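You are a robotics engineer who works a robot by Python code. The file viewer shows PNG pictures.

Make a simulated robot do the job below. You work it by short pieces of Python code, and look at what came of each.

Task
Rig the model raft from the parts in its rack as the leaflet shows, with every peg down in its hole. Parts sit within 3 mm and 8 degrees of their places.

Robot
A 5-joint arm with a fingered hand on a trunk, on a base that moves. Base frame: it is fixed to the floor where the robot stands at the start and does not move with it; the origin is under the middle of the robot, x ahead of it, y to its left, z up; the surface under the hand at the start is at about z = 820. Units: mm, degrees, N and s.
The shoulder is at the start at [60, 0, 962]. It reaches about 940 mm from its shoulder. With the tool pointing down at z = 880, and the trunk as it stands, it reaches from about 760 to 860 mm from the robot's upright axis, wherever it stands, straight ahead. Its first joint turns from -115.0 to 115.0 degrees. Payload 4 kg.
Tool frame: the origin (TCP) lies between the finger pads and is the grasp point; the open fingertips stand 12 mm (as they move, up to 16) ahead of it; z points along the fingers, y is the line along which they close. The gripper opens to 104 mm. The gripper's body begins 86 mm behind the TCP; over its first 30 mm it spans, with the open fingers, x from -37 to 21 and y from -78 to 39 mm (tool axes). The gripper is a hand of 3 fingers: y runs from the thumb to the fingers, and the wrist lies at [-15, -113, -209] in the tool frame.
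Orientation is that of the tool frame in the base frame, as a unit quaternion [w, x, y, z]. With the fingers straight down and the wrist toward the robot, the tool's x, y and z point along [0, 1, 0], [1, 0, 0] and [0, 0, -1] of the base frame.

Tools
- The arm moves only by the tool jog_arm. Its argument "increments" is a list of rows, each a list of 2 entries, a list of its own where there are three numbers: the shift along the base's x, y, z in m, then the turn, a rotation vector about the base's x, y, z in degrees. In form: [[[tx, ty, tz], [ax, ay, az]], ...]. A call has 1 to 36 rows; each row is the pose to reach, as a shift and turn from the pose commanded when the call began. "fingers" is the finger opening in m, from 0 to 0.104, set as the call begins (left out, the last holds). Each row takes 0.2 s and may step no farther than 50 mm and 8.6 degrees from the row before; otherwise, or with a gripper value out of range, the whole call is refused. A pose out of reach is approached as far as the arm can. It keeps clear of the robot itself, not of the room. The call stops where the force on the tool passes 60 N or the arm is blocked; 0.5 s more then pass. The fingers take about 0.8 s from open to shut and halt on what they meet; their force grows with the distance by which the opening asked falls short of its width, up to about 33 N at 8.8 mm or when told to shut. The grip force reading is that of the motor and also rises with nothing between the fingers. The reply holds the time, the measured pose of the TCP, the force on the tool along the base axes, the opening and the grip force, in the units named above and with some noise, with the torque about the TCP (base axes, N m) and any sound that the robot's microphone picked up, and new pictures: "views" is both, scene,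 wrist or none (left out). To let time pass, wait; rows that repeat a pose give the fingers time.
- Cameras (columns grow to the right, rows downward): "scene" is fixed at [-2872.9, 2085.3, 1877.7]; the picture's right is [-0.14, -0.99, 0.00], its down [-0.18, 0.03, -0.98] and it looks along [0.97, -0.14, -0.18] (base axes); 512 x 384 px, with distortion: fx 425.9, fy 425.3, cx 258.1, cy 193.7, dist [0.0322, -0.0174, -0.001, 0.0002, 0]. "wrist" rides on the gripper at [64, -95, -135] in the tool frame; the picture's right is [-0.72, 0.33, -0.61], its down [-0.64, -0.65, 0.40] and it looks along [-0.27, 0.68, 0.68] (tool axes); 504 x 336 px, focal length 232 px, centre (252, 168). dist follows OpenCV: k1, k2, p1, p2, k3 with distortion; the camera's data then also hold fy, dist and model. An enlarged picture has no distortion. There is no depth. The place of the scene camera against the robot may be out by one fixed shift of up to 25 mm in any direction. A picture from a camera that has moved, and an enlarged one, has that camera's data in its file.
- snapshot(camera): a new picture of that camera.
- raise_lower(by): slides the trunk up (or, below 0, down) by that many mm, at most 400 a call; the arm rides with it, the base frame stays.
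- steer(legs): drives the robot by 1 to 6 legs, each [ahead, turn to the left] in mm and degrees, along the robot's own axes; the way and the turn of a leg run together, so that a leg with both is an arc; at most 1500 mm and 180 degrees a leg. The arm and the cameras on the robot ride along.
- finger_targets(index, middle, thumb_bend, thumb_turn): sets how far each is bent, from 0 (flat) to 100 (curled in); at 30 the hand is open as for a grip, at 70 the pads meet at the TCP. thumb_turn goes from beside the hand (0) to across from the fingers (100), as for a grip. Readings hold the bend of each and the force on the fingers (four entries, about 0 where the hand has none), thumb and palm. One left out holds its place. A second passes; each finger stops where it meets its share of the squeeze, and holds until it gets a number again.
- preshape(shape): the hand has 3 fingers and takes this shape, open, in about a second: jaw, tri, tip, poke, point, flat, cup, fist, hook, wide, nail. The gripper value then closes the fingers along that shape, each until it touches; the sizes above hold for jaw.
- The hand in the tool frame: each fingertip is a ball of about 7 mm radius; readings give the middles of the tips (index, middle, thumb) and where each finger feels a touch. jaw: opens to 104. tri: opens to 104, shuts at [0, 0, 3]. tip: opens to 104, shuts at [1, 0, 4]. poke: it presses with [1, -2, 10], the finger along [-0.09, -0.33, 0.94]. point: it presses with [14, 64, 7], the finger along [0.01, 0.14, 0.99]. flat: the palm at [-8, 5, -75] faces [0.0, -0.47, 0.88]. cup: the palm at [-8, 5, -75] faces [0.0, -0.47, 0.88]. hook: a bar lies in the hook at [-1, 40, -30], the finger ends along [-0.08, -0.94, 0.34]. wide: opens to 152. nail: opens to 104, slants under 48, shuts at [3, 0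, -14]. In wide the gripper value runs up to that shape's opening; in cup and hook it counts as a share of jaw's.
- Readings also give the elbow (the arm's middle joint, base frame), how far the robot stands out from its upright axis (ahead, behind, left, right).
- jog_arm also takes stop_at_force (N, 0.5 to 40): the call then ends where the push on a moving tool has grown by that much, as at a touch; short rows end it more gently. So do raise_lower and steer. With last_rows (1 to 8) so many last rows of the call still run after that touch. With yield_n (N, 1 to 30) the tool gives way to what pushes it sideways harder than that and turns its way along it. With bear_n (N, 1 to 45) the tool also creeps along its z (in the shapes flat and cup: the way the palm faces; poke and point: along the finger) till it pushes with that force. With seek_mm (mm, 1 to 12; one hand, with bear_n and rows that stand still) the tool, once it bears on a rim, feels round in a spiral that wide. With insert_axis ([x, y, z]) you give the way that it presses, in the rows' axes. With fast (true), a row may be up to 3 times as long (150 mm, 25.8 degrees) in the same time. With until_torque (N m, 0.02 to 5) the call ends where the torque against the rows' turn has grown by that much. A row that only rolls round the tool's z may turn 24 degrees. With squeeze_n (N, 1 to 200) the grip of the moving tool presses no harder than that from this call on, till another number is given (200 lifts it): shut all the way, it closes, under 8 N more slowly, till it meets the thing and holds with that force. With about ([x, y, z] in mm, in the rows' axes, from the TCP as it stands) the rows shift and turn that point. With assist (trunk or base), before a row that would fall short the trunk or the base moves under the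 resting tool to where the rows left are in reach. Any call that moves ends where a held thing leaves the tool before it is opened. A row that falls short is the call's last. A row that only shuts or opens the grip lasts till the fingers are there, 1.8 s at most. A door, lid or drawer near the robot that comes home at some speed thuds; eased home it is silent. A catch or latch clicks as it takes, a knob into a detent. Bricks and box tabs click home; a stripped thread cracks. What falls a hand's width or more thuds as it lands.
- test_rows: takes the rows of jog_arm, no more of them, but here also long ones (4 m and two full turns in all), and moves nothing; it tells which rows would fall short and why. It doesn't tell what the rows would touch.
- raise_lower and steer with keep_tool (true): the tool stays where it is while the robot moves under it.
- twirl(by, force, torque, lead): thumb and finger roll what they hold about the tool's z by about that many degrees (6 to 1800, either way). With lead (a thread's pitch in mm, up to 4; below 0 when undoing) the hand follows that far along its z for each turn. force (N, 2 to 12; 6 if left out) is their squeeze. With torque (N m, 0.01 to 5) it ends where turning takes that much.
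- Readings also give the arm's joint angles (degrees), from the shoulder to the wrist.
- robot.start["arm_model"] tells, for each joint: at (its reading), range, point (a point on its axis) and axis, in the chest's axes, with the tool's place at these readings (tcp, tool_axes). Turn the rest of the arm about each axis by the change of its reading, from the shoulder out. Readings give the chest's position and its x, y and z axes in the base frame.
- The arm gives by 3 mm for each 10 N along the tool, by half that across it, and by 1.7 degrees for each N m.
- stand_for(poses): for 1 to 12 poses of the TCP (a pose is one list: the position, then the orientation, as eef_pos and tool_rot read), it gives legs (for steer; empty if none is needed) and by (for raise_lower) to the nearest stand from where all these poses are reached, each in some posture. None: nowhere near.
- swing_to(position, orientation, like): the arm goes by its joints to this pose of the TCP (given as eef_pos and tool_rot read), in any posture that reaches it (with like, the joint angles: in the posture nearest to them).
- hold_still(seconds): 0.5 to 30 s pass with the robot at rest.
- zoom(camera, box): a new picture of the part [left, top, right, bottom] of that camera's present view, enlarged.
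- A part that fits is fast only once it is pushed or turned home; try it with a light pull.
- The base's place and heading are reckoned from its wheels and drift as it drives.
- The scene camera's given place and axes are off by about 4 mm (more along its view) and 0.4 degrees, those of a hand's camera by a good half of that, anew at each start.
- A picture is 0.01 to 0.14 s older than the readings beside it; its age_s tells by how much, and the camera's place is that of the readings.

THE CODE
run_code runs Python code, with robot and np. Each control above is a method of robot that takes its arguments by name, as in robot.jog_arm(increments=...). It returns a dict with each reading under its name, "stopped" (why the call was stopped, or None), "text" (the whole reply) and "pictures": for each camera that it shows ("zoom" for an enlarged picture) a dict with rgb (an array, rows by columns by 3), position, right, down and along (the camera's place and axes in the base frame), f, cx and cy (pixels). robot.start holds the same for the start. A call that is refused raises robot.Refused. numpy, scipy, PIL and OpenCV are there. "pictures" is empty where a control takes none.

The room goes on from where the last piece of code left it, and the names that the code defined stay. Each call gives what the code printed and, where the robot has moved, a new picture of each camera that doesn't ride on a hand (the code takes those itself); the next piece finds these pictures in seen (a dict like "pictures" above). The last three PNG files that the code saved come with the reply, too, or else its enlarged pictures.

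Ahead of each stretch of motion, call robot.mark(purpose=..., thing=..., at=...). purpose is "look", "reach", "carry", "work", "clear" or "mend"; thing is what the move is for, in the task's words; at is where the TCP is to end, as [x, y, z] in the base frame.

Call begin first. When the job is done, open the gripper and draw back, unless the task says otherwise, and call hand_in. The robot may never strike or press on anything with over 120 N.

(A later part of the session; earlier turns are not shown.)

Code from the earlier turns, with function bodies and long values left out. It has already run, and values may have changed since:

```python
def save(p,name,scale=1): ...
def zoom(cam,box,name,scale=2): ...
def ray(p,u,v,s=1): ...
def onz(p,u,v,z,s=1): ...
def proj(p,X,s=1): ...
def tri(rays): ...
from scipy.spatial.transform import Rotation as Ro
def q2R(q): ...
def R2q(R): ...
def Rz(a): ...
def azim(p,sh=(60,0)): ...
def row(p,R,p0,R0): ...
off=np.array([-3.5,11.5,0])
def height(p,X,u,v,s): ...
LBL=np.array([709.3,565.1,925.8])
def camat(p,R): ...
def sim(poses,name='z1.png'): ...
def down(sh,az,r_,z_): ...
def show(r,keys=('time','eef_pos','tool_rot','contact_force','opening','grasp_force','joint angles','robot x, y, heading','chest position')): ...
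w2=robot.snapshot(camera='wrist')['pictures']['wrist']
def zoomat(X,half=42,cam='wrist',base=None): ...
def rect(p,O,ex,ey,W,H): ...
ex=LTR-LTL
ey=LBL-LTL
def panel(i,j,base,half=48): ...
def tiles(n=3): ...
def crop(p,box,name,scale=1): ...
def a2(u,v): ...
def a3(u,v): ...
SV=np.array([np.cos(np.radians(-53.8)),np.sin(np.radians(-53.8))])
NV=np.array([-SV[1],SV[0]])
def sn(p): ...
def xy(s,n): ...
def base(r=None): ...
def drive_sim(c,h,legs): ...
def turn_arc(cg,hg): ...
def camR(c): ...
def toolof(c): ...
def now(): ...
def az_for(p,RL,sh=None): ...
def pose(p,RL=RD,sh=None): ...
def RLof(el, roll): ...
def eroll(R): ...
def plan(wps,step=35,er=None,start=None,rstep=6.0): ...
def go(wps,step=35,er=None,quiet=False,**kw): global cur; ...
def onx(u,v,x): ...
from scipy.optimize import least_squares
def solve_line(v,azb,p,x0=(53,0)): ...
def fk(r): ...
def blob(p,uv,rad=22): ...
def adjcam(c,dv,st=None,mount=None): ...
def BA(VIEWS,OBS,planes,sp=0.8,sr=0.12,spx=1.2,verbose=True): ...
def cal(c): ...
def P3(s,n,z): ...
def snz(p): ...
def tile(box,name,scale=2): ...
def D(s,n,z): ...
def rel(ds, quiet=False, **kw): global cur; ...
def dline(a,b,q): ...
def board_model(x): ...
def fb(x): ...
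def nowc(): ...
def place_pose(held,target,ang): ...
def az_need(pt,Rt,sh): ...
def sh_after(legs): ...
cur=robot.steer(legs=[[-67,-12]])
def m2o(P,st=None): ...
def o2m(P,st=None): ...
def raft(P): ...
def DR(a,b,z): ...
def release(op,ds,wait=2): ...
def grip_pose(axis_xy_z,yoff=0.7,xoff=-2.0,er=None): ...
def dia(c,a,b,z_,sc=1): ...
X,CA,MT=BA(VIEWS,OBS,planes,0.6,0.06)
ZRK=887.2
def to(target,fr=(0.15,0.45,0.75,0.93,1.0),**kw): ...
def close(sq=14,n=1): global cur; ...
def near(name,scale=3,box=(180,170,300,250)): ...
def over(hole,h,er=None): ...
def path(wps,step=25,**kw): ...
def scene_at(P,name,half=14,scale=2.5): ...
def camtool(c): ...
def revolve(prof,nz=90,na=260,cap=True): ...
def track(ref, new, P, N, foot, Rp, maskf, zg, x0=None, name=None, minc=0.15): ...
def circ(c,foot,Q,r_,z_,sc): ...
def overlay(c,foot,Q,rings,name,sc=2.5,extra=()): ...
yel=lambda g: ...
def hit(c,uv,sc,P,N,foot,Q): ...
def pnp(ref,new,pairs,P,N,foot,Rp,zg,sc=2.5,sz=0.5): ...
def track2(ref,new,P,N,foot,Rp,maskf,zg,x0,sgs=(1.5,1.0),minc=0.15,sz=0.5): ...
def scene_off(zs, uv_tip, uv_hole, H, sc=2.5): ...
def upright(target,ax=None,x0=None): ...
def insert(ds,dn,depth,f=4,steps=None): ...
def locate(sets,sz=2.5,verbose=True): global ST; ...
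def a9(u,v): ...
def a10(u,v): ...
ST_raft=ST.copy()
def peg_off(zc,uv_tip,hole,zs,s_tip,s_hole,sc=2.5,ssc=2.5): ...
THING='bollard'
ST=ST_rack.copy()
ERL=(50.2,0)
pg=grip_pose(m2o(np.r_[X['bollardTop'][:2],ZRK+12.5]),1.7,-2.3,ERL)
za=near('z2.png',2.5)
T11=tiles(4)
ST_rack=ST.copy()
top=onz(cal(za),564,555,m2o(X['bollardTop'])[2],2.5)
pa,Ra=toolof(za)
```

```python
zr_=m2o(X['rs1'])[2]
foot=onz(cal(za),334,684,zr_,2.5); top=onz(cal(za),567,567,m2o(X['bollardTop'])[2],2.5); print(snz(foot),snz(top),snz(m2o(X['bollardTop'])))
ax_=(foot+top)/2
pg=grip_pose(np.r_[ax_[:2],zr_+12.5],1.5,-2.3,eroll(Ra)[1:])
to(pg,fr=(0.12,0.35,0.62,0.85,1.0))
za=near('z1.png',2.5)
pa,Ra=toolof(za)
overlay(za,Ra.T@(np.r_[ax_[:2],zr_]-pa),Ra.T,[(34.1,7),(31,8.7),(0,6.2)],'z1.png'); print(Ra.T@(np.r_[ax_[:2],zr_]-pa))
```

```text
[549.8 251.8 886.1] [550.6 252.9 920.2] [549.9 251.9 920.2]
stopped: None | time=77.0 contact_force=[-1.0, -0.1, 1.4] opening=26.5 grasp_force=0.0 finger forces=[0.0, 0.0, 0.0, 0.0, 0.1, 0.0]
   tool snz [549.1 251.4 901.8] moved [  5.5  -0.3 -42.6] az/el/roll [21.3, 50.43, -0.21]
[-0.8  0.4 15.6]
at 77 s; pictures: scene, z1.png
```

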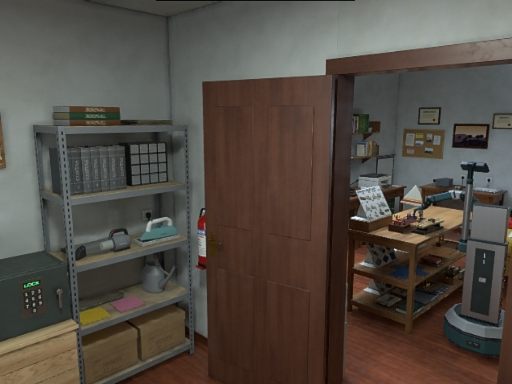

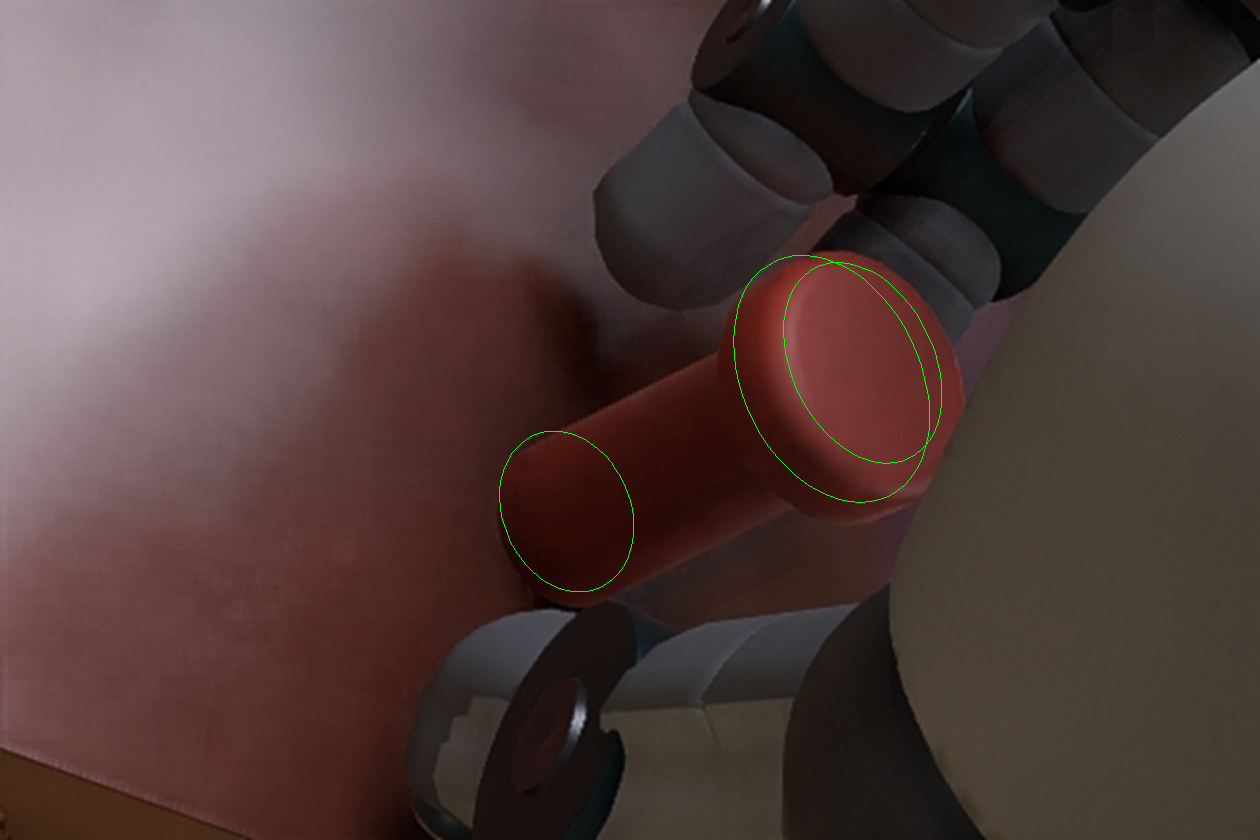

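```python
rel([np.zeros(3)],fingers=0.004,squeeze_n=12); print(cur['fingertips'],cur['bend'],cur.get('touch'))
zb=near('z1.png',2)
robot.mark(purpose='carry',thing=THING,at=[float(x) for x in m2o(X['hBollard'],ST_raft)+np.array([0,0,16])])
rel([D(0,0,z_) for z_ in (2,5,9)]); print(cur['fingertips'],cur.get('touch'))
zc=near('z2.png',2)
```

```text
stopped: None | time=78.5 contact_force=[0.6, 0.8, 1.0] mean force=[-0.02, 0.4, 0.16] opening=5.8 grasp_force=7.3 finger forces=[2.6, 4.7, 0.1, 0.0, 5.2, 0.0]
   tool snz [548.6 251.3 902.1] moved [-0.5 -0.1  0.4] az/el/roll [21.32, 50.42, -0.2]
[[6.7, 4.5, 2.8], [-11.1, 11.3, 3.1], [0.8, -8.3, 1.7]] [71.0, 67.0, 67.0, 100.0] [[0.5, 2.2, 2.9], [-8.5, 7.4, 4.1], [-2.2, -2.5, 3.2]]
stopped: None | time=79.6 contact_force=[0.5, 0.7, 0.4] opening=4.2 grasp_force=3.5 finger forces=[0.4, 3.0, 0.0, 0.0, 3.1, 0.0]
   tool snz [547.7 250.4 910.9] moved [-0.9 -0.9  8.7] az/el/roll [21.5, 50.37, 0.06]
[[6.4, 5.5, 2.8], [-11.1, 11.3, 3.1], [-0.3, -10.2, 2.5]] [[0.2, 1.9, 4.0], [-8.9, 5.9, 4.3], [-2.7, -4.9, 2.6]]
at 80 s; pictures: scene, z1.png, z2.png
```

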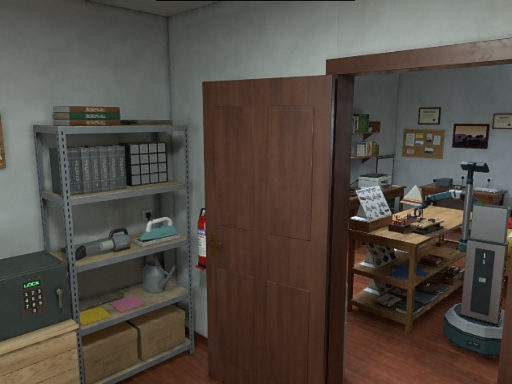

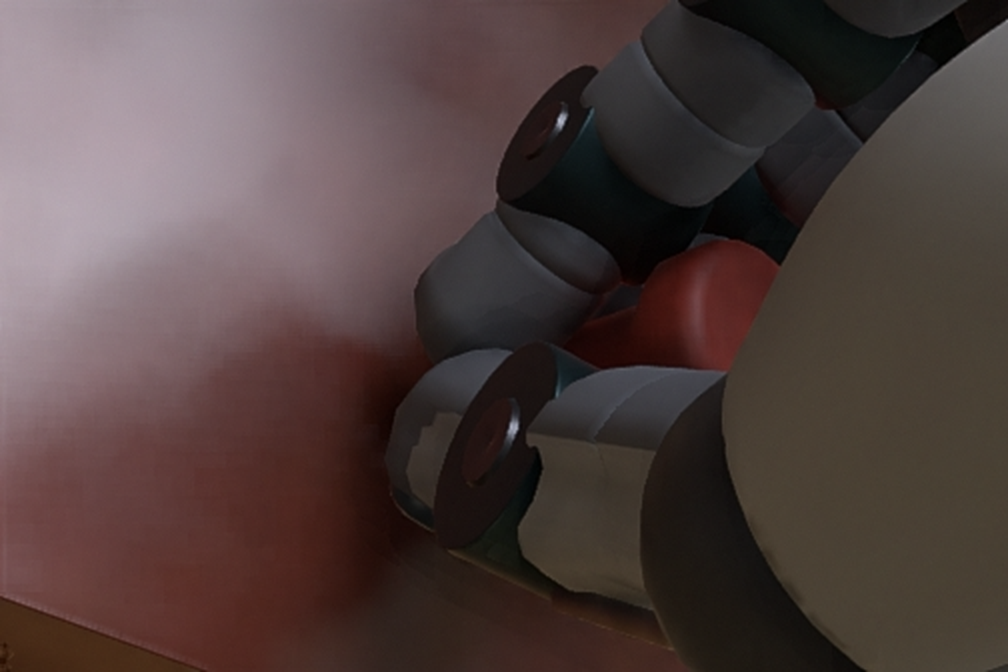

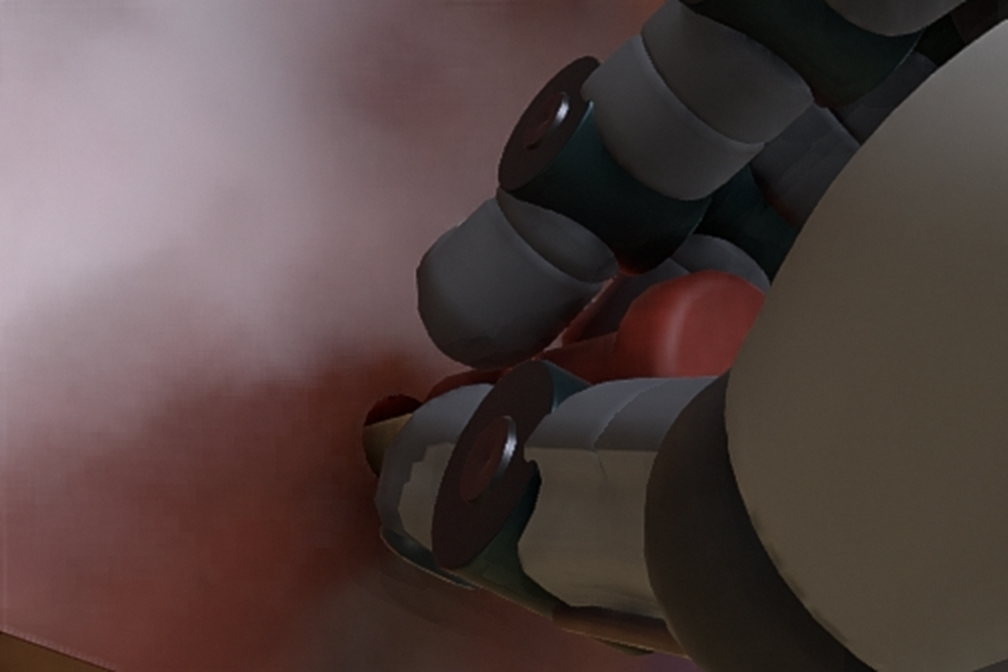

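```python
ST=ST_raft.copy(); ST[3]=-1
held=dict(p=np.array([-5.3,-0.3,15.8]),ax=np.array([0,0,-1.]))
pt=over('hBollard',28); pG,RG=now()
path([pG+D(0,0,10),pG+D(0,0,22),pG+D(25,-28,47),pt],step=24)
print(cur['fingertips'],cur.get('touch'))
zc=near('z1.png',2.5); zs=scene_at(m2o(X['hBollard'])+np.array([0,0,15]),'z2.png')
T12=tiles(4); crop(T12,(0,100,1500,1344),'z3.png',1)
```

```text
stopped: None | time=82.6 contact_force=[0.4, -0.3, 1.0] opening=5.3 grasp_force=3.0 finger forces=[0.3, 2.2, 0.0, 0.0, 2.3, 0.0]
   tool snz [668.9 108.7 954.8] moved [ 121.2 -141.7   43.9] az/el/roll [7.5, 50.05, 0.29]
[[6.4, 5.5, 2.8], [-11.1, 11.3, 3.1], [0.1, -10.6, 2.5]] [None, [-8.5, 6.4, 3.6], [-2.4, -4.9, 3.3]]
at 83 s; pictures: scene, z1.png, z2.png, z3.png
```

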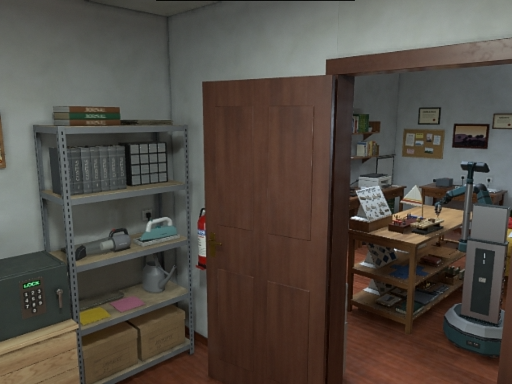

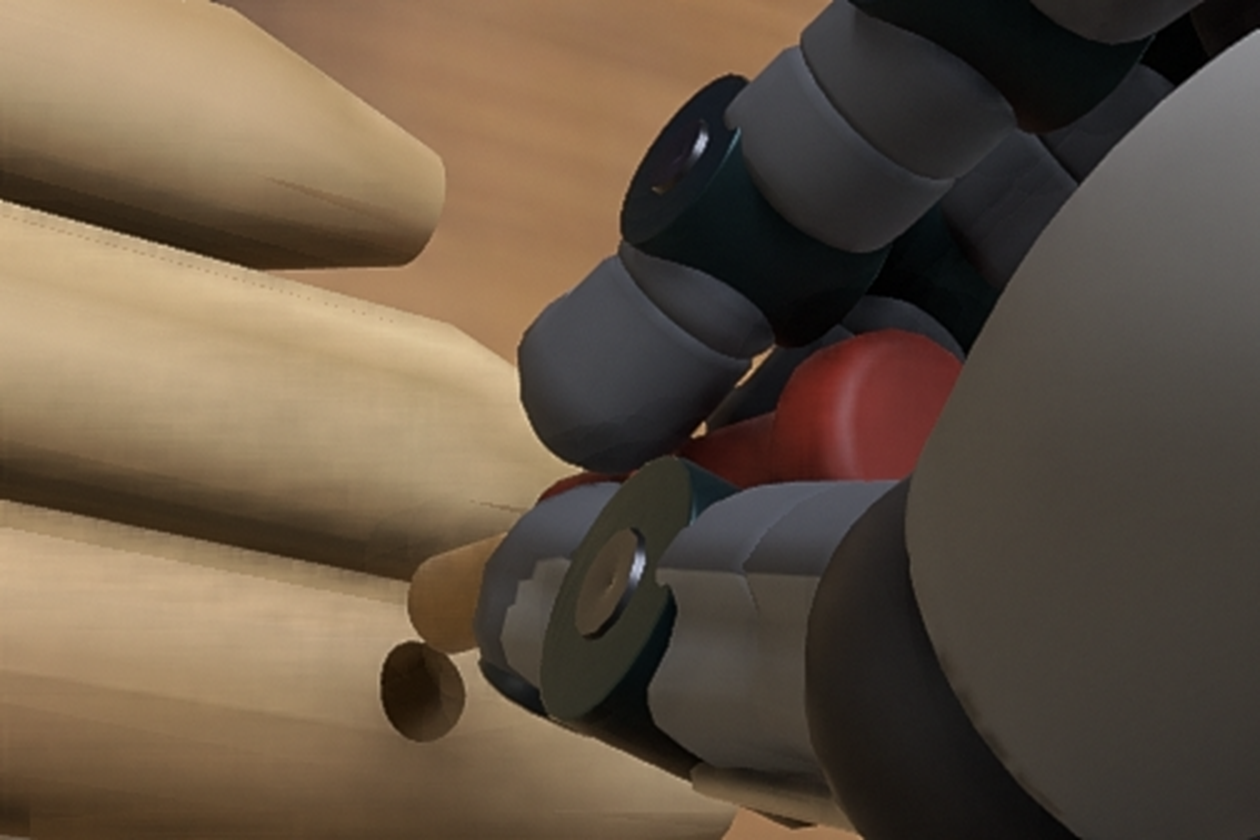

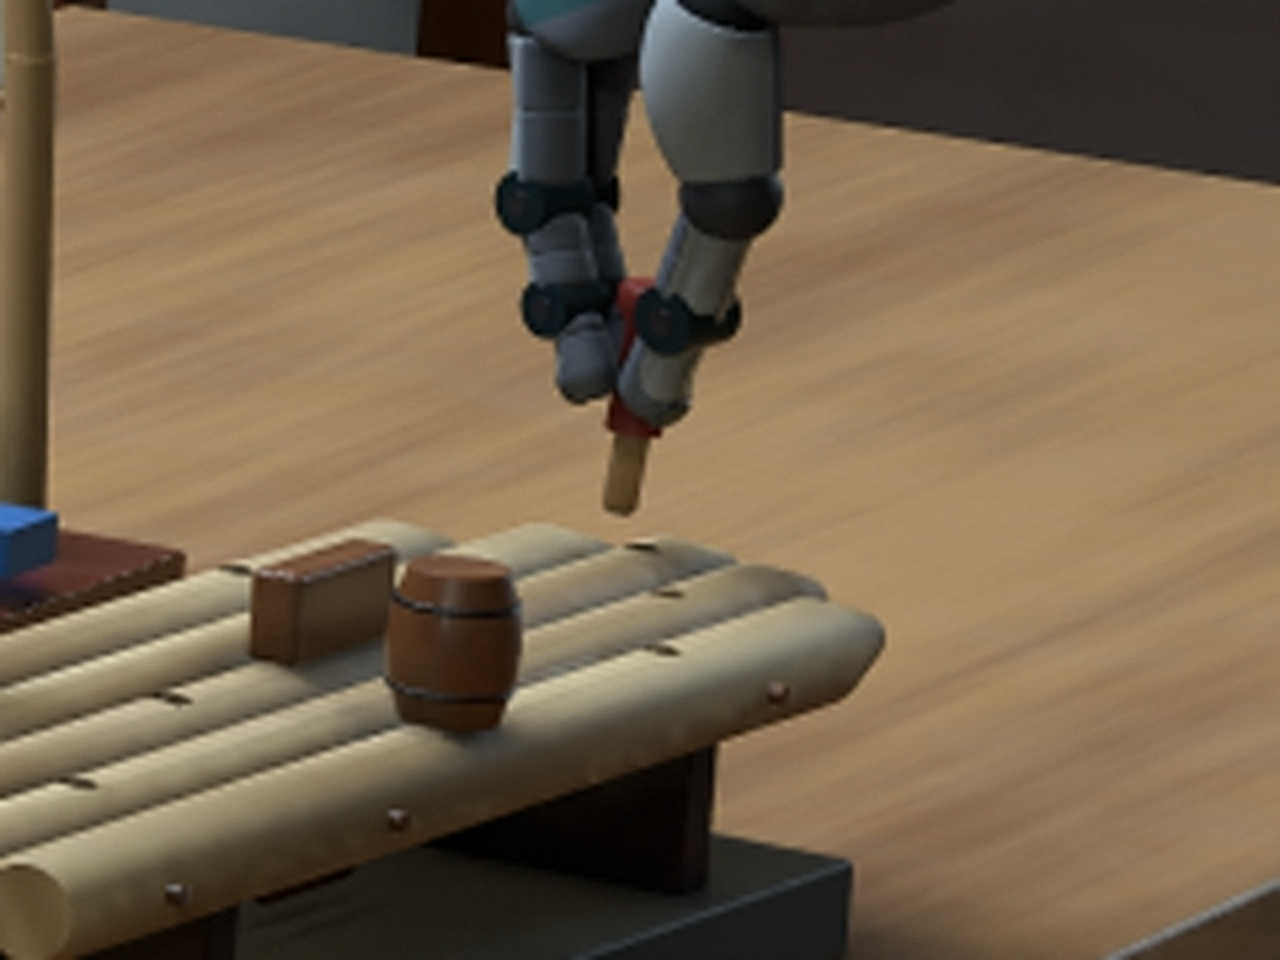

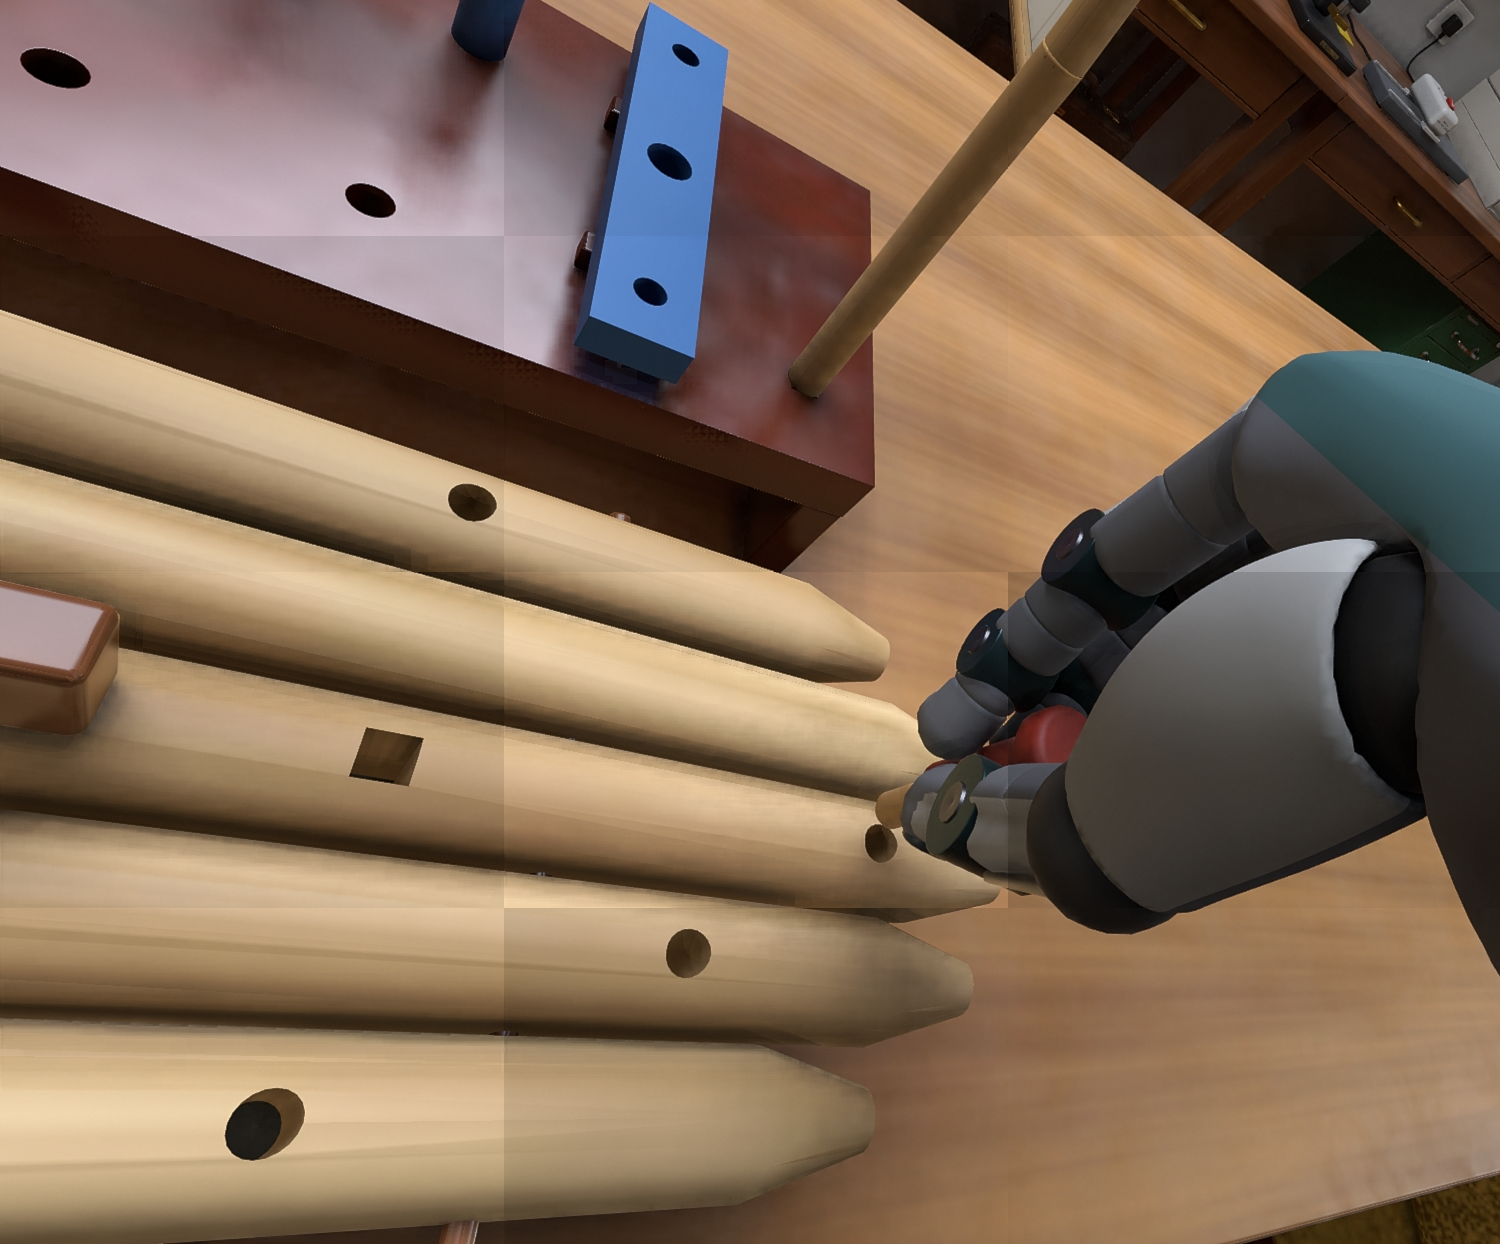

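```python
locate([(T12,{k:a10(*v) for k,v in dict(hPostA=(472.5,502),hMast=(386.5,757),hPostB=(264.5,1124),hAnchor=(688,953),hBollard=(880.5,843)).items()},1)]); ST_raft=ST.copy()
def scene_cam(zs,uv_hole,H,sc=2.5):
    # the scene camera shifted so that the known point H falls on its pixel
    o,d=ray(zs,*uv_hole,sc); P=o+d*((H-off-o)@d); c=dict(zs); c['position']=np.array(zs['position'])+(H-P); return c
def fit_axis(zc,zs,hole,s_hole,w_pts,s_pts,sc=2.5,ssc=2.5):
    # w_pts, s_pts: lists of (height above the tip, pixel)
    cs=scene_cam(zs,s_hole,hole,ssc); cw=cal(zc)
    def pt(x,h): a=np.array([x[3],x[4],1.]); return hole+x[:3]+h*a/np.linalg.norm(a)
    def f(x): return np.r_[np.ravel([(proj(cw,pt(x,h),sc)-uv)/4 for h,uv in w_pts]),np.ravel([(proj(cs,pt(x,h),ssc)-uv)/2.5 for h,uv in s_pts])]
    s=least_squares(f,[0,0,10,0,0]); x=s.x; a=np.array([x[3],x[4],1.]); a/=np.linalg.norm(a)
    print('tip-hole',snz(hole+x[:3])-snz(hole),'lean s,n',np.round(np.degrees([a[:2]@SV,a[:2]@NV]),1),'res',np.round(s.fun,1))
    p,R=toolof(zc); return dict(p=R.T@(hole+x[:3]-p),ax=R.T@a)
hole=onz(cal(zc),423,691,m2o(X['hBollard'])[2],2.5)
held=fit_axis(zc,zs,hole,(641,546),[(1,(448,604)),(52,(912,425))],[(0,(620,511)),(18,(633,431)),(51,(659,287))]); print(held)
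pt,er=upright(hole+np.array([0,0,3])); print(snz(pt)-snz(now()[0]),er)
```

```text
stand [-0.17, -3.95, -0.09, -0.02] {'hPostA': [0.4, -0.2], 'hMast': [-0.7, -0.6], 'hPostB': [0.5, 0.3], 'hAnchor': [0.1, 0.2], 'hBollard': [-0.7, 0.2]}
tip-hole [-5.1  3.5 10.6] lean s,n [ 4.9 -1.8] res [-0.2  0.4  0.7  1.1  0.3 -3.  -0.5 -0.5 -2.9  3. ]
{'p': array([-2.3, -2.3, 34.2]), 'ax': array([-0.1,  0.1, -1. ])}
[ 1.9 -2.9 -7.9] (np.float64(49.01334480143912), np.float64(-7.679717145297403))
at 83 s; pictures: none, as the robot has not moved
```

```python
def fit_axis(zc,zs,hole,s_hole,w_pts,s_pts,sc=2.5,ssc=2.5):
    cs=scene_cam(zs,s_hole,hole,ssc); cw=cal(zc)
    def pt(x,h): a=np.array([x[3],x[4],1.]); return hole+x[:3]+h*a/np.linalg.norm(a)
    def f(x): return np.r_[np.ravel([(proj(cw,pt(x,h),sc)-uv)/4 for h,uv in w_pts]),np.ravel([(proj(cs,pt(x,h*x[5]),ssc)-uv)/2.5 for h,uv in s_pts]),(x[5]-1)/0.1]
    s=least_squares(f,[0,0,10,0,0,1]); x=s.x; a=np.array([x[3],x[4],1.]); a/=np.linalg.norm(a)
    print('tip-hole',snz(hole+x[:3])-snz(hole),'lean s,n',np.round(np.degrees([a[:2]@SV,a[:2]@NV]),1),'scale',round(x[5],3),'res',np.round(s.fun,1))
    p,R=toolof(zc); return dict(p=R.T@(hole+x[:3]-p),ax=R.T@a)
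print(zs['f'])
held=fit_axis(zc,zs,hole,(641,546),[(1,(448,604)),(54,(912,425))],[(0,(620,511)),(19,(633,431)),(53,(657,287))]); print(held)
crop(zs,(220,90,300,230),'z1.png',8)
overlay(zc,held['p']+held['ax']*19,Ro.align_vectors([held['ax']],[[0,0,1]])[0].as_matrix(),[(34.5,7),(31,8.7),(0,6.2),(-18,3.7)],'z2.png')
```

```text
6803.5
tip-hole [-3.5  4.3  8.4] lean s,n [ 3.  -2.6] scale 1.039 res [ 0.1  0.3  0.3  0.9 -0.2 -0.1 -0.7 -0.2 -1.8 -0.2  0.4]
{'p': array([-3.3, -1. , 36.4]), 'ax': array([-0.1,  0. , -1. ])}
at 83 s; pictures: z1.png, z2.png
```

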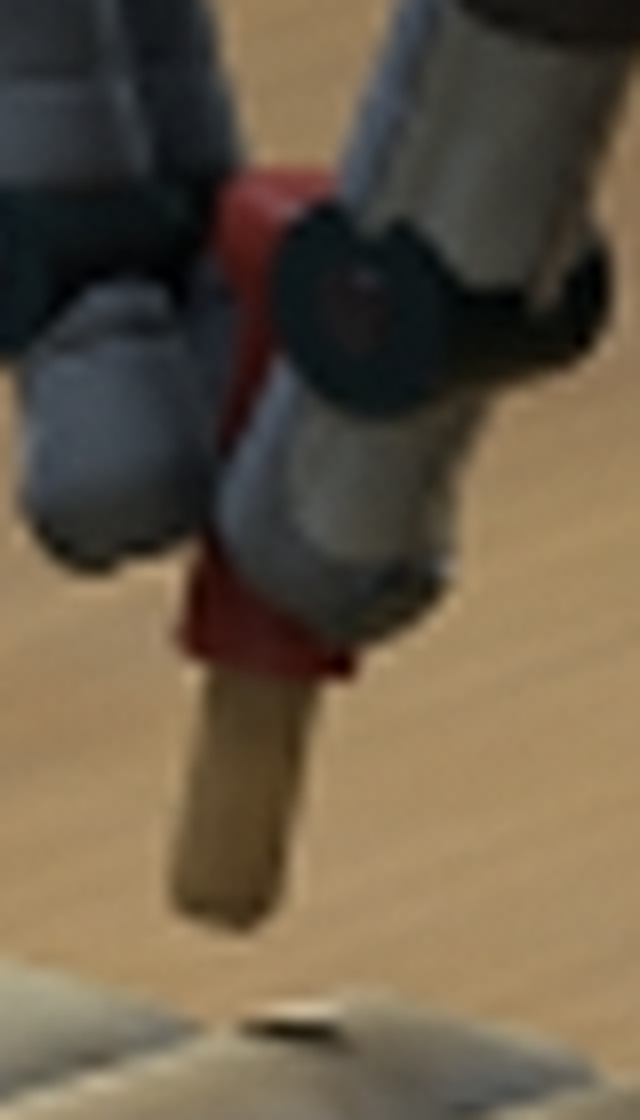

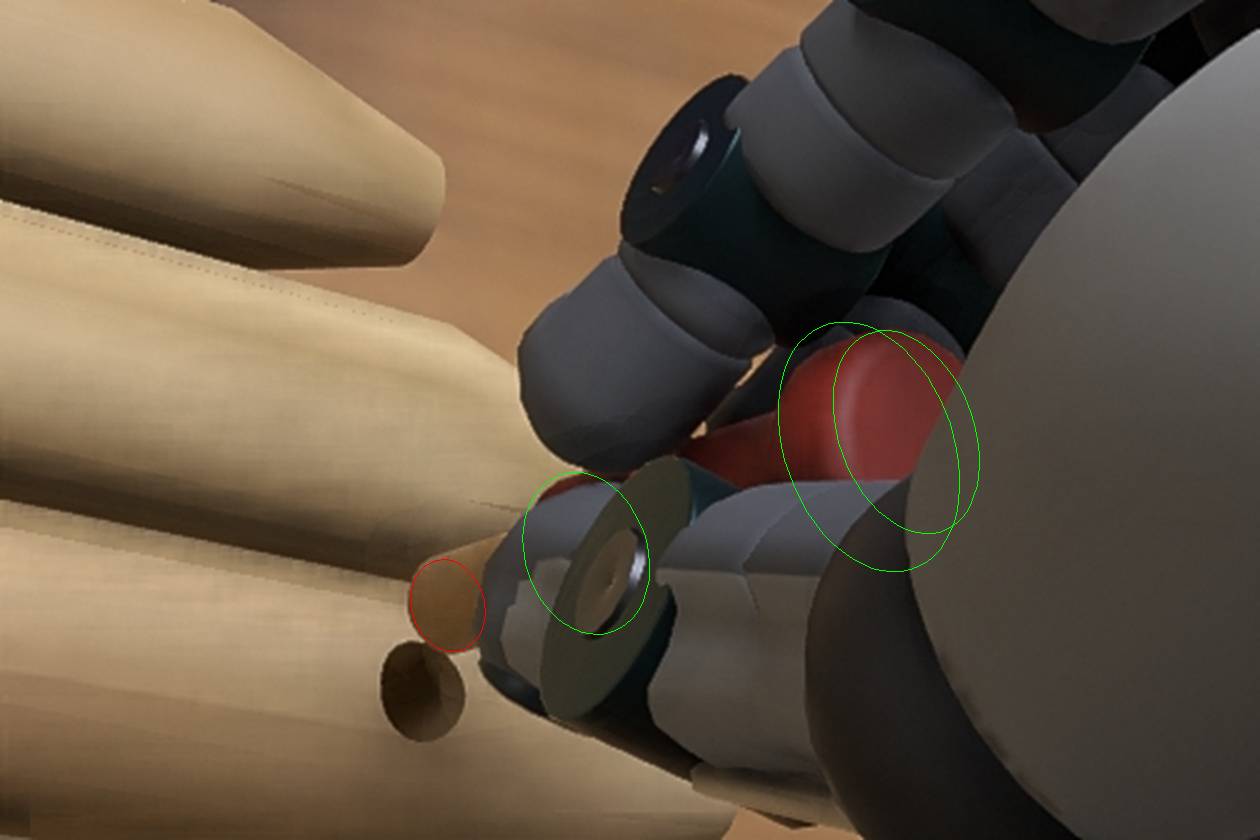

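```python
held=fit_axis(zc,zs,hole,(641,546),[(1,(448,604)),(54,(919,443))],[(0,(620,511)),(19,(633,431)),(53,(657,287))])
pt,er=upright(hole+np.array([0,0,3.5])); print(snz(pt)-snz(now()[0]),er)
go([pt],er=er,step=8)
zc=near('z1.png',3,(192,200,264,248)); zs=scene_at(m2o(X['hBollard'])+np.array([0,0,15]),'z2.png')
```

```text
tip-hole [-3.5  4.4  8.4] lean s,n [ 3.5 -3.6] scale 1.04 res [ 0.1  0.2 -0.  -0.  -0.3 -0.1 -0.1 -0.1  0.1  0.1  0.4]
[ 1.  -2.7 -5.2] (np.float64(51.24015117213183), np.float64(-7.4259231225982765))
stopped: None | time=83.4 eef_pos=[797.1, -157.9, 946.2] contact_force=[0.3, -0.5, 0.2] opening=5.3 grasp_force=2.8 finger forces=[0.3, 2.3, 0.0, 0.0, 2.3, 0.0]
   tool [ 797.1 -159.4  946.5] err [ 0.8  0.5 -3. ] az/el/roll [7.72, 51.62, -7.25] rows 2
at 83 s; pictures: scene, z1.png, z2.png
```

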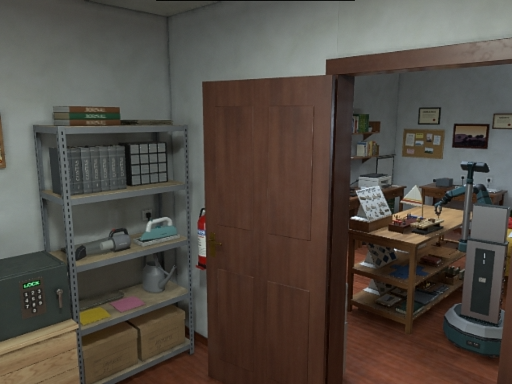

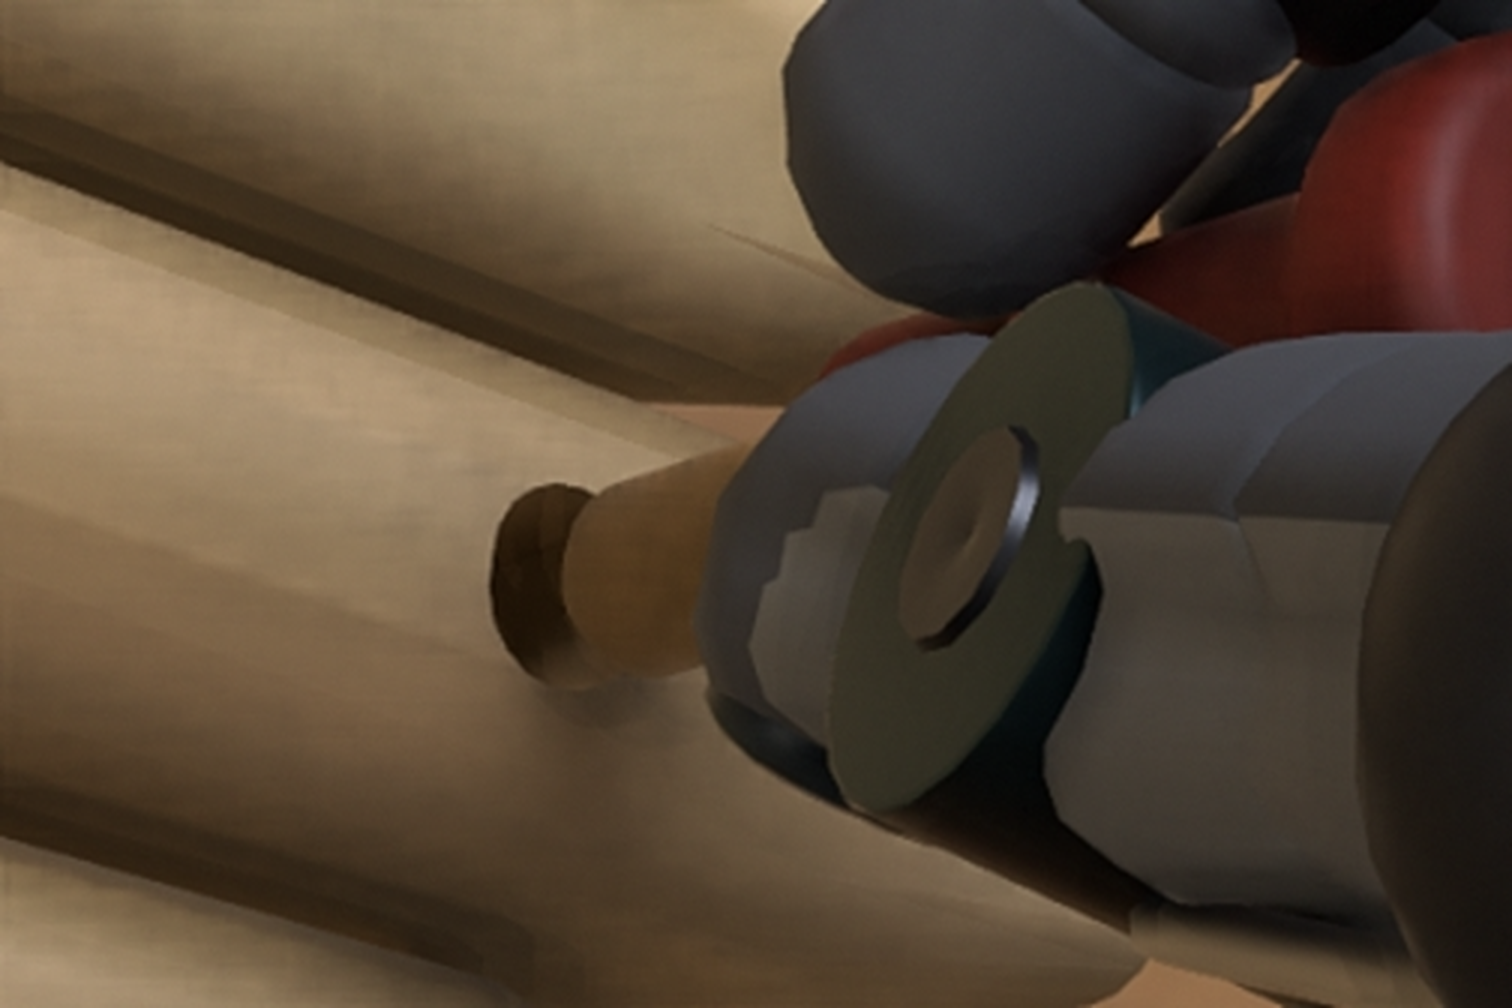

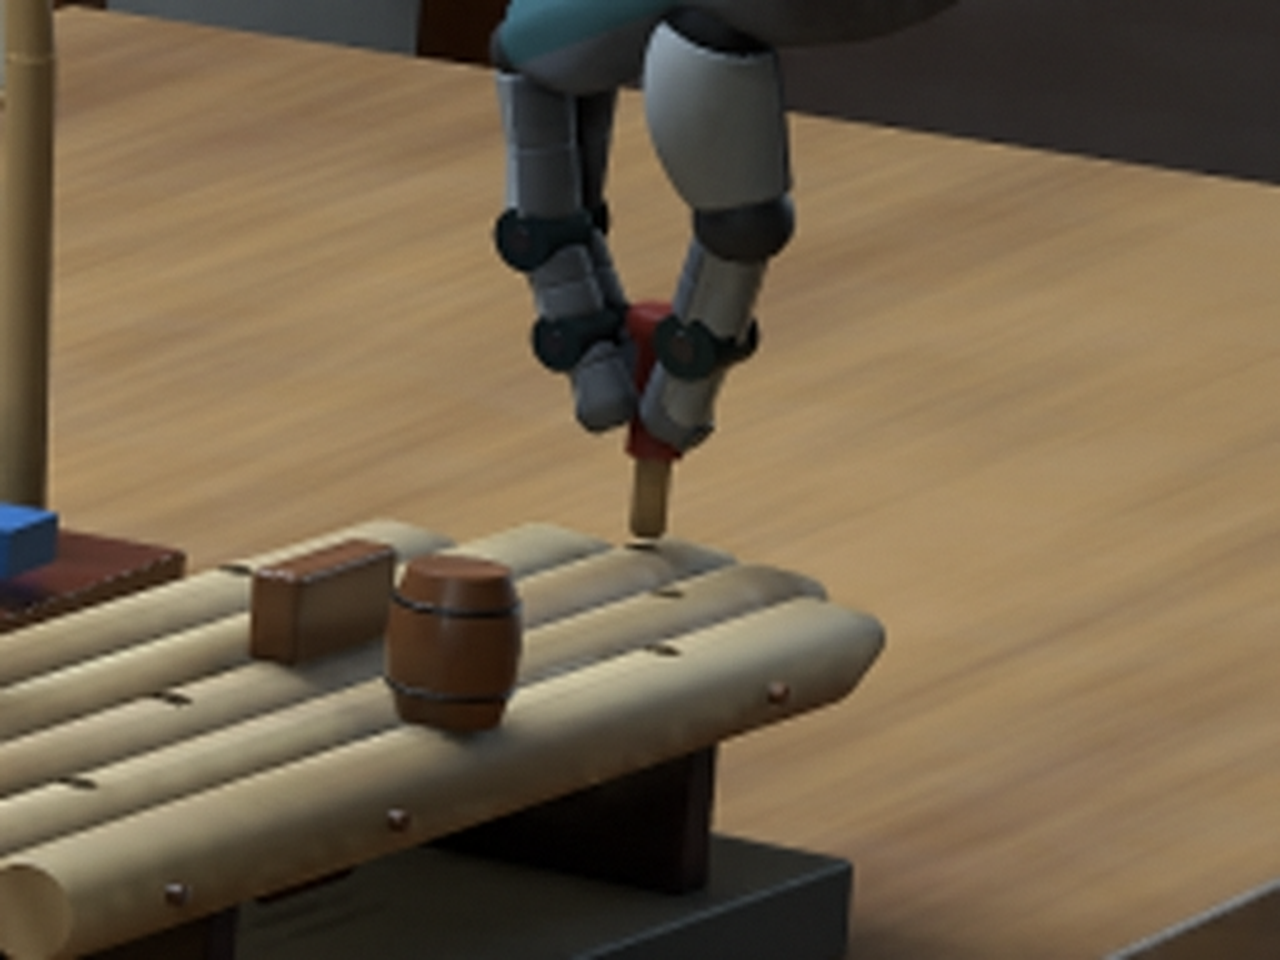

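```python
hole=onz(cal(zc),574,586,now()[0][2]-36.5-3.2,3)
peg_off(zc,(640,583),hole,zs,(647,534),(641,546),3)
e=snz(onz(cal(zc),640,583,hole[2]+3.8,3))-snz(hole); print(e)
```

```text
tip-hole [1.8 0.1 2.1] predicts scene 0.58
tip-hole [ 1.1 -0.2  3.1] predicts scene 0.65
tip-hole [ 0.5 -0.6  4.1] predicts scene 0.73
scene (1.11, 3.06, [0.38, -0.93])
[ 0.6 -0.5  3.8]
at 83 s; pictures: none, as the robot has not moved
```

```python
insert(-0.7,0.7,23,f=3,steps=[0.3,2,4,7,11,15,19,21.5,23])
zc=near('z1.png',2); zs=scene_at(m2o(X['hBollard'])+np.array([0,0,15]),'z2.png')
```

```text
stopped: None | time=85.4 contact_force=[-0.8, 0.7, 0.6] opening=5.3 grasp_force=2.9 finger forces=[0.3, 2.5, 0.1, 0.2, 2.3, 0.1]
   tool snz [668.8 107.7 925.9] moved [ -1.2   0.7 -20.6] az/el/roll [7.71, 51.52, -7.17]
at 85 s; pictures: scene, z1.png, z2.png
```

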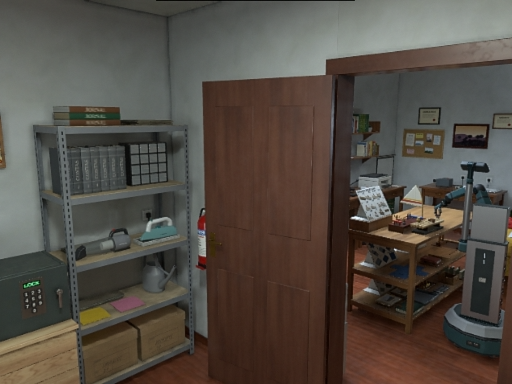

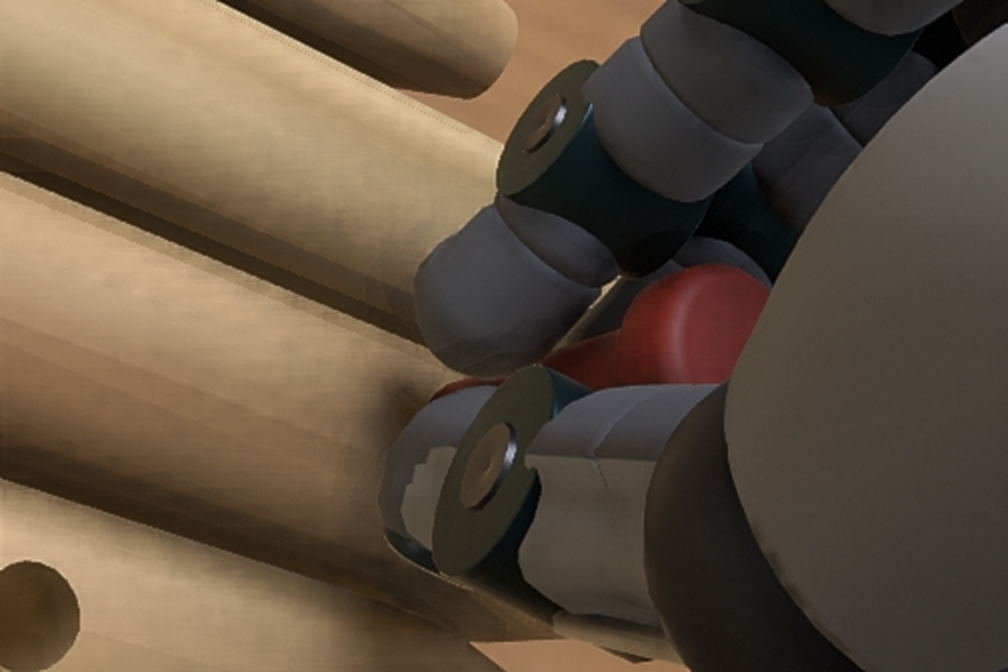

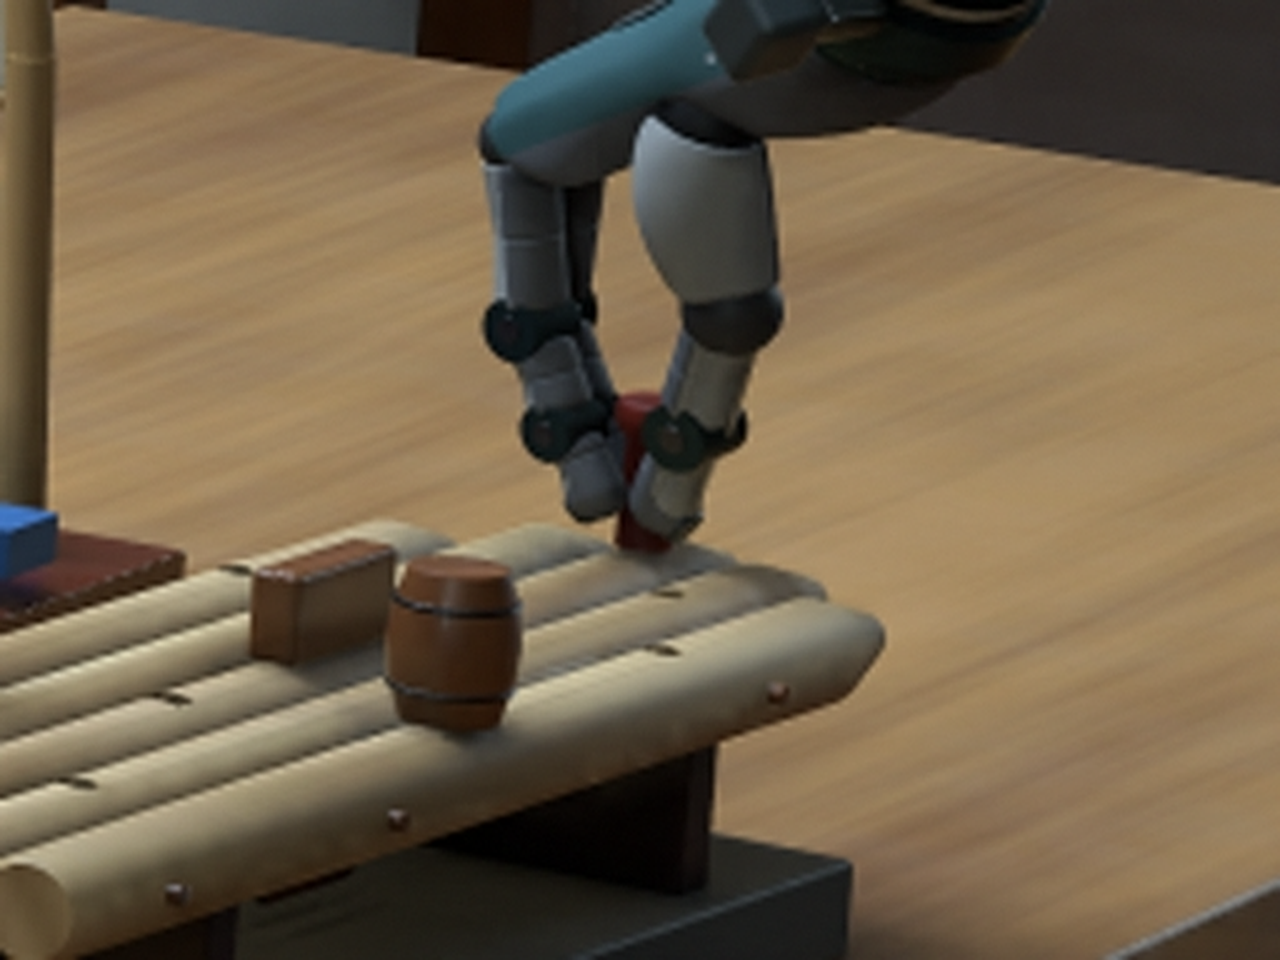

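```python
release(0.037,[D(0,0,8),D(0,0,22),D(-2,2,40)])
THING='anchor'; ST=ST_rack.copy()
ERA=(45.5,0)
pg=grip_pose(m2o(np.r_[X['anchorTop'][:2],ZRK+11.8]),-0.8,-1.6,ERA)
robot.mark(purpose='reach',thing=THING,at=[float(x) for x in pg])
go([P3(600,135,985),P3(400,215,988),pg+D(0,-3,58)],er=ERA,step=38)
za=near('z2.png',2.5)
T13=tiles(4); crop(T13,(0,100,1600,1344),'z1.png',1)
zs=scene_at(m2o(X['anchorTop'])+np.array([0,0,10]),'z3.png')
```

```text
stopped: None | time=87.7 contact_force=[0.8, 0.0, -0.7] opening=36.8 grasp_force=0.0 finger forces=[0.0, 0.0, 0.0, 0.1, 0.0, 0.1]
   tool snz [665.9 108.9 965.1] moved [-2.8  1.1 39.2] az/el/roll [8.04, 51.5, -7.33]
stopped: None | time=91.2 eef_pos=[694.2, 224.4, 960.1] contact_force=[-0.1, -1.5, 0.3] opening=36.8 grasp_force=0.0 finger forces=[0.2, 0.1, 0.0, 0.0, 0.0, 0.1]
   tool [694.  223.1 960.9] err [ 0.4 -0.3  1.2] az/el/roll [41.18, 45.33, -0.29] rows 15
at 91 s; pictures: scene, z2.png, z1.png, z3.png
```

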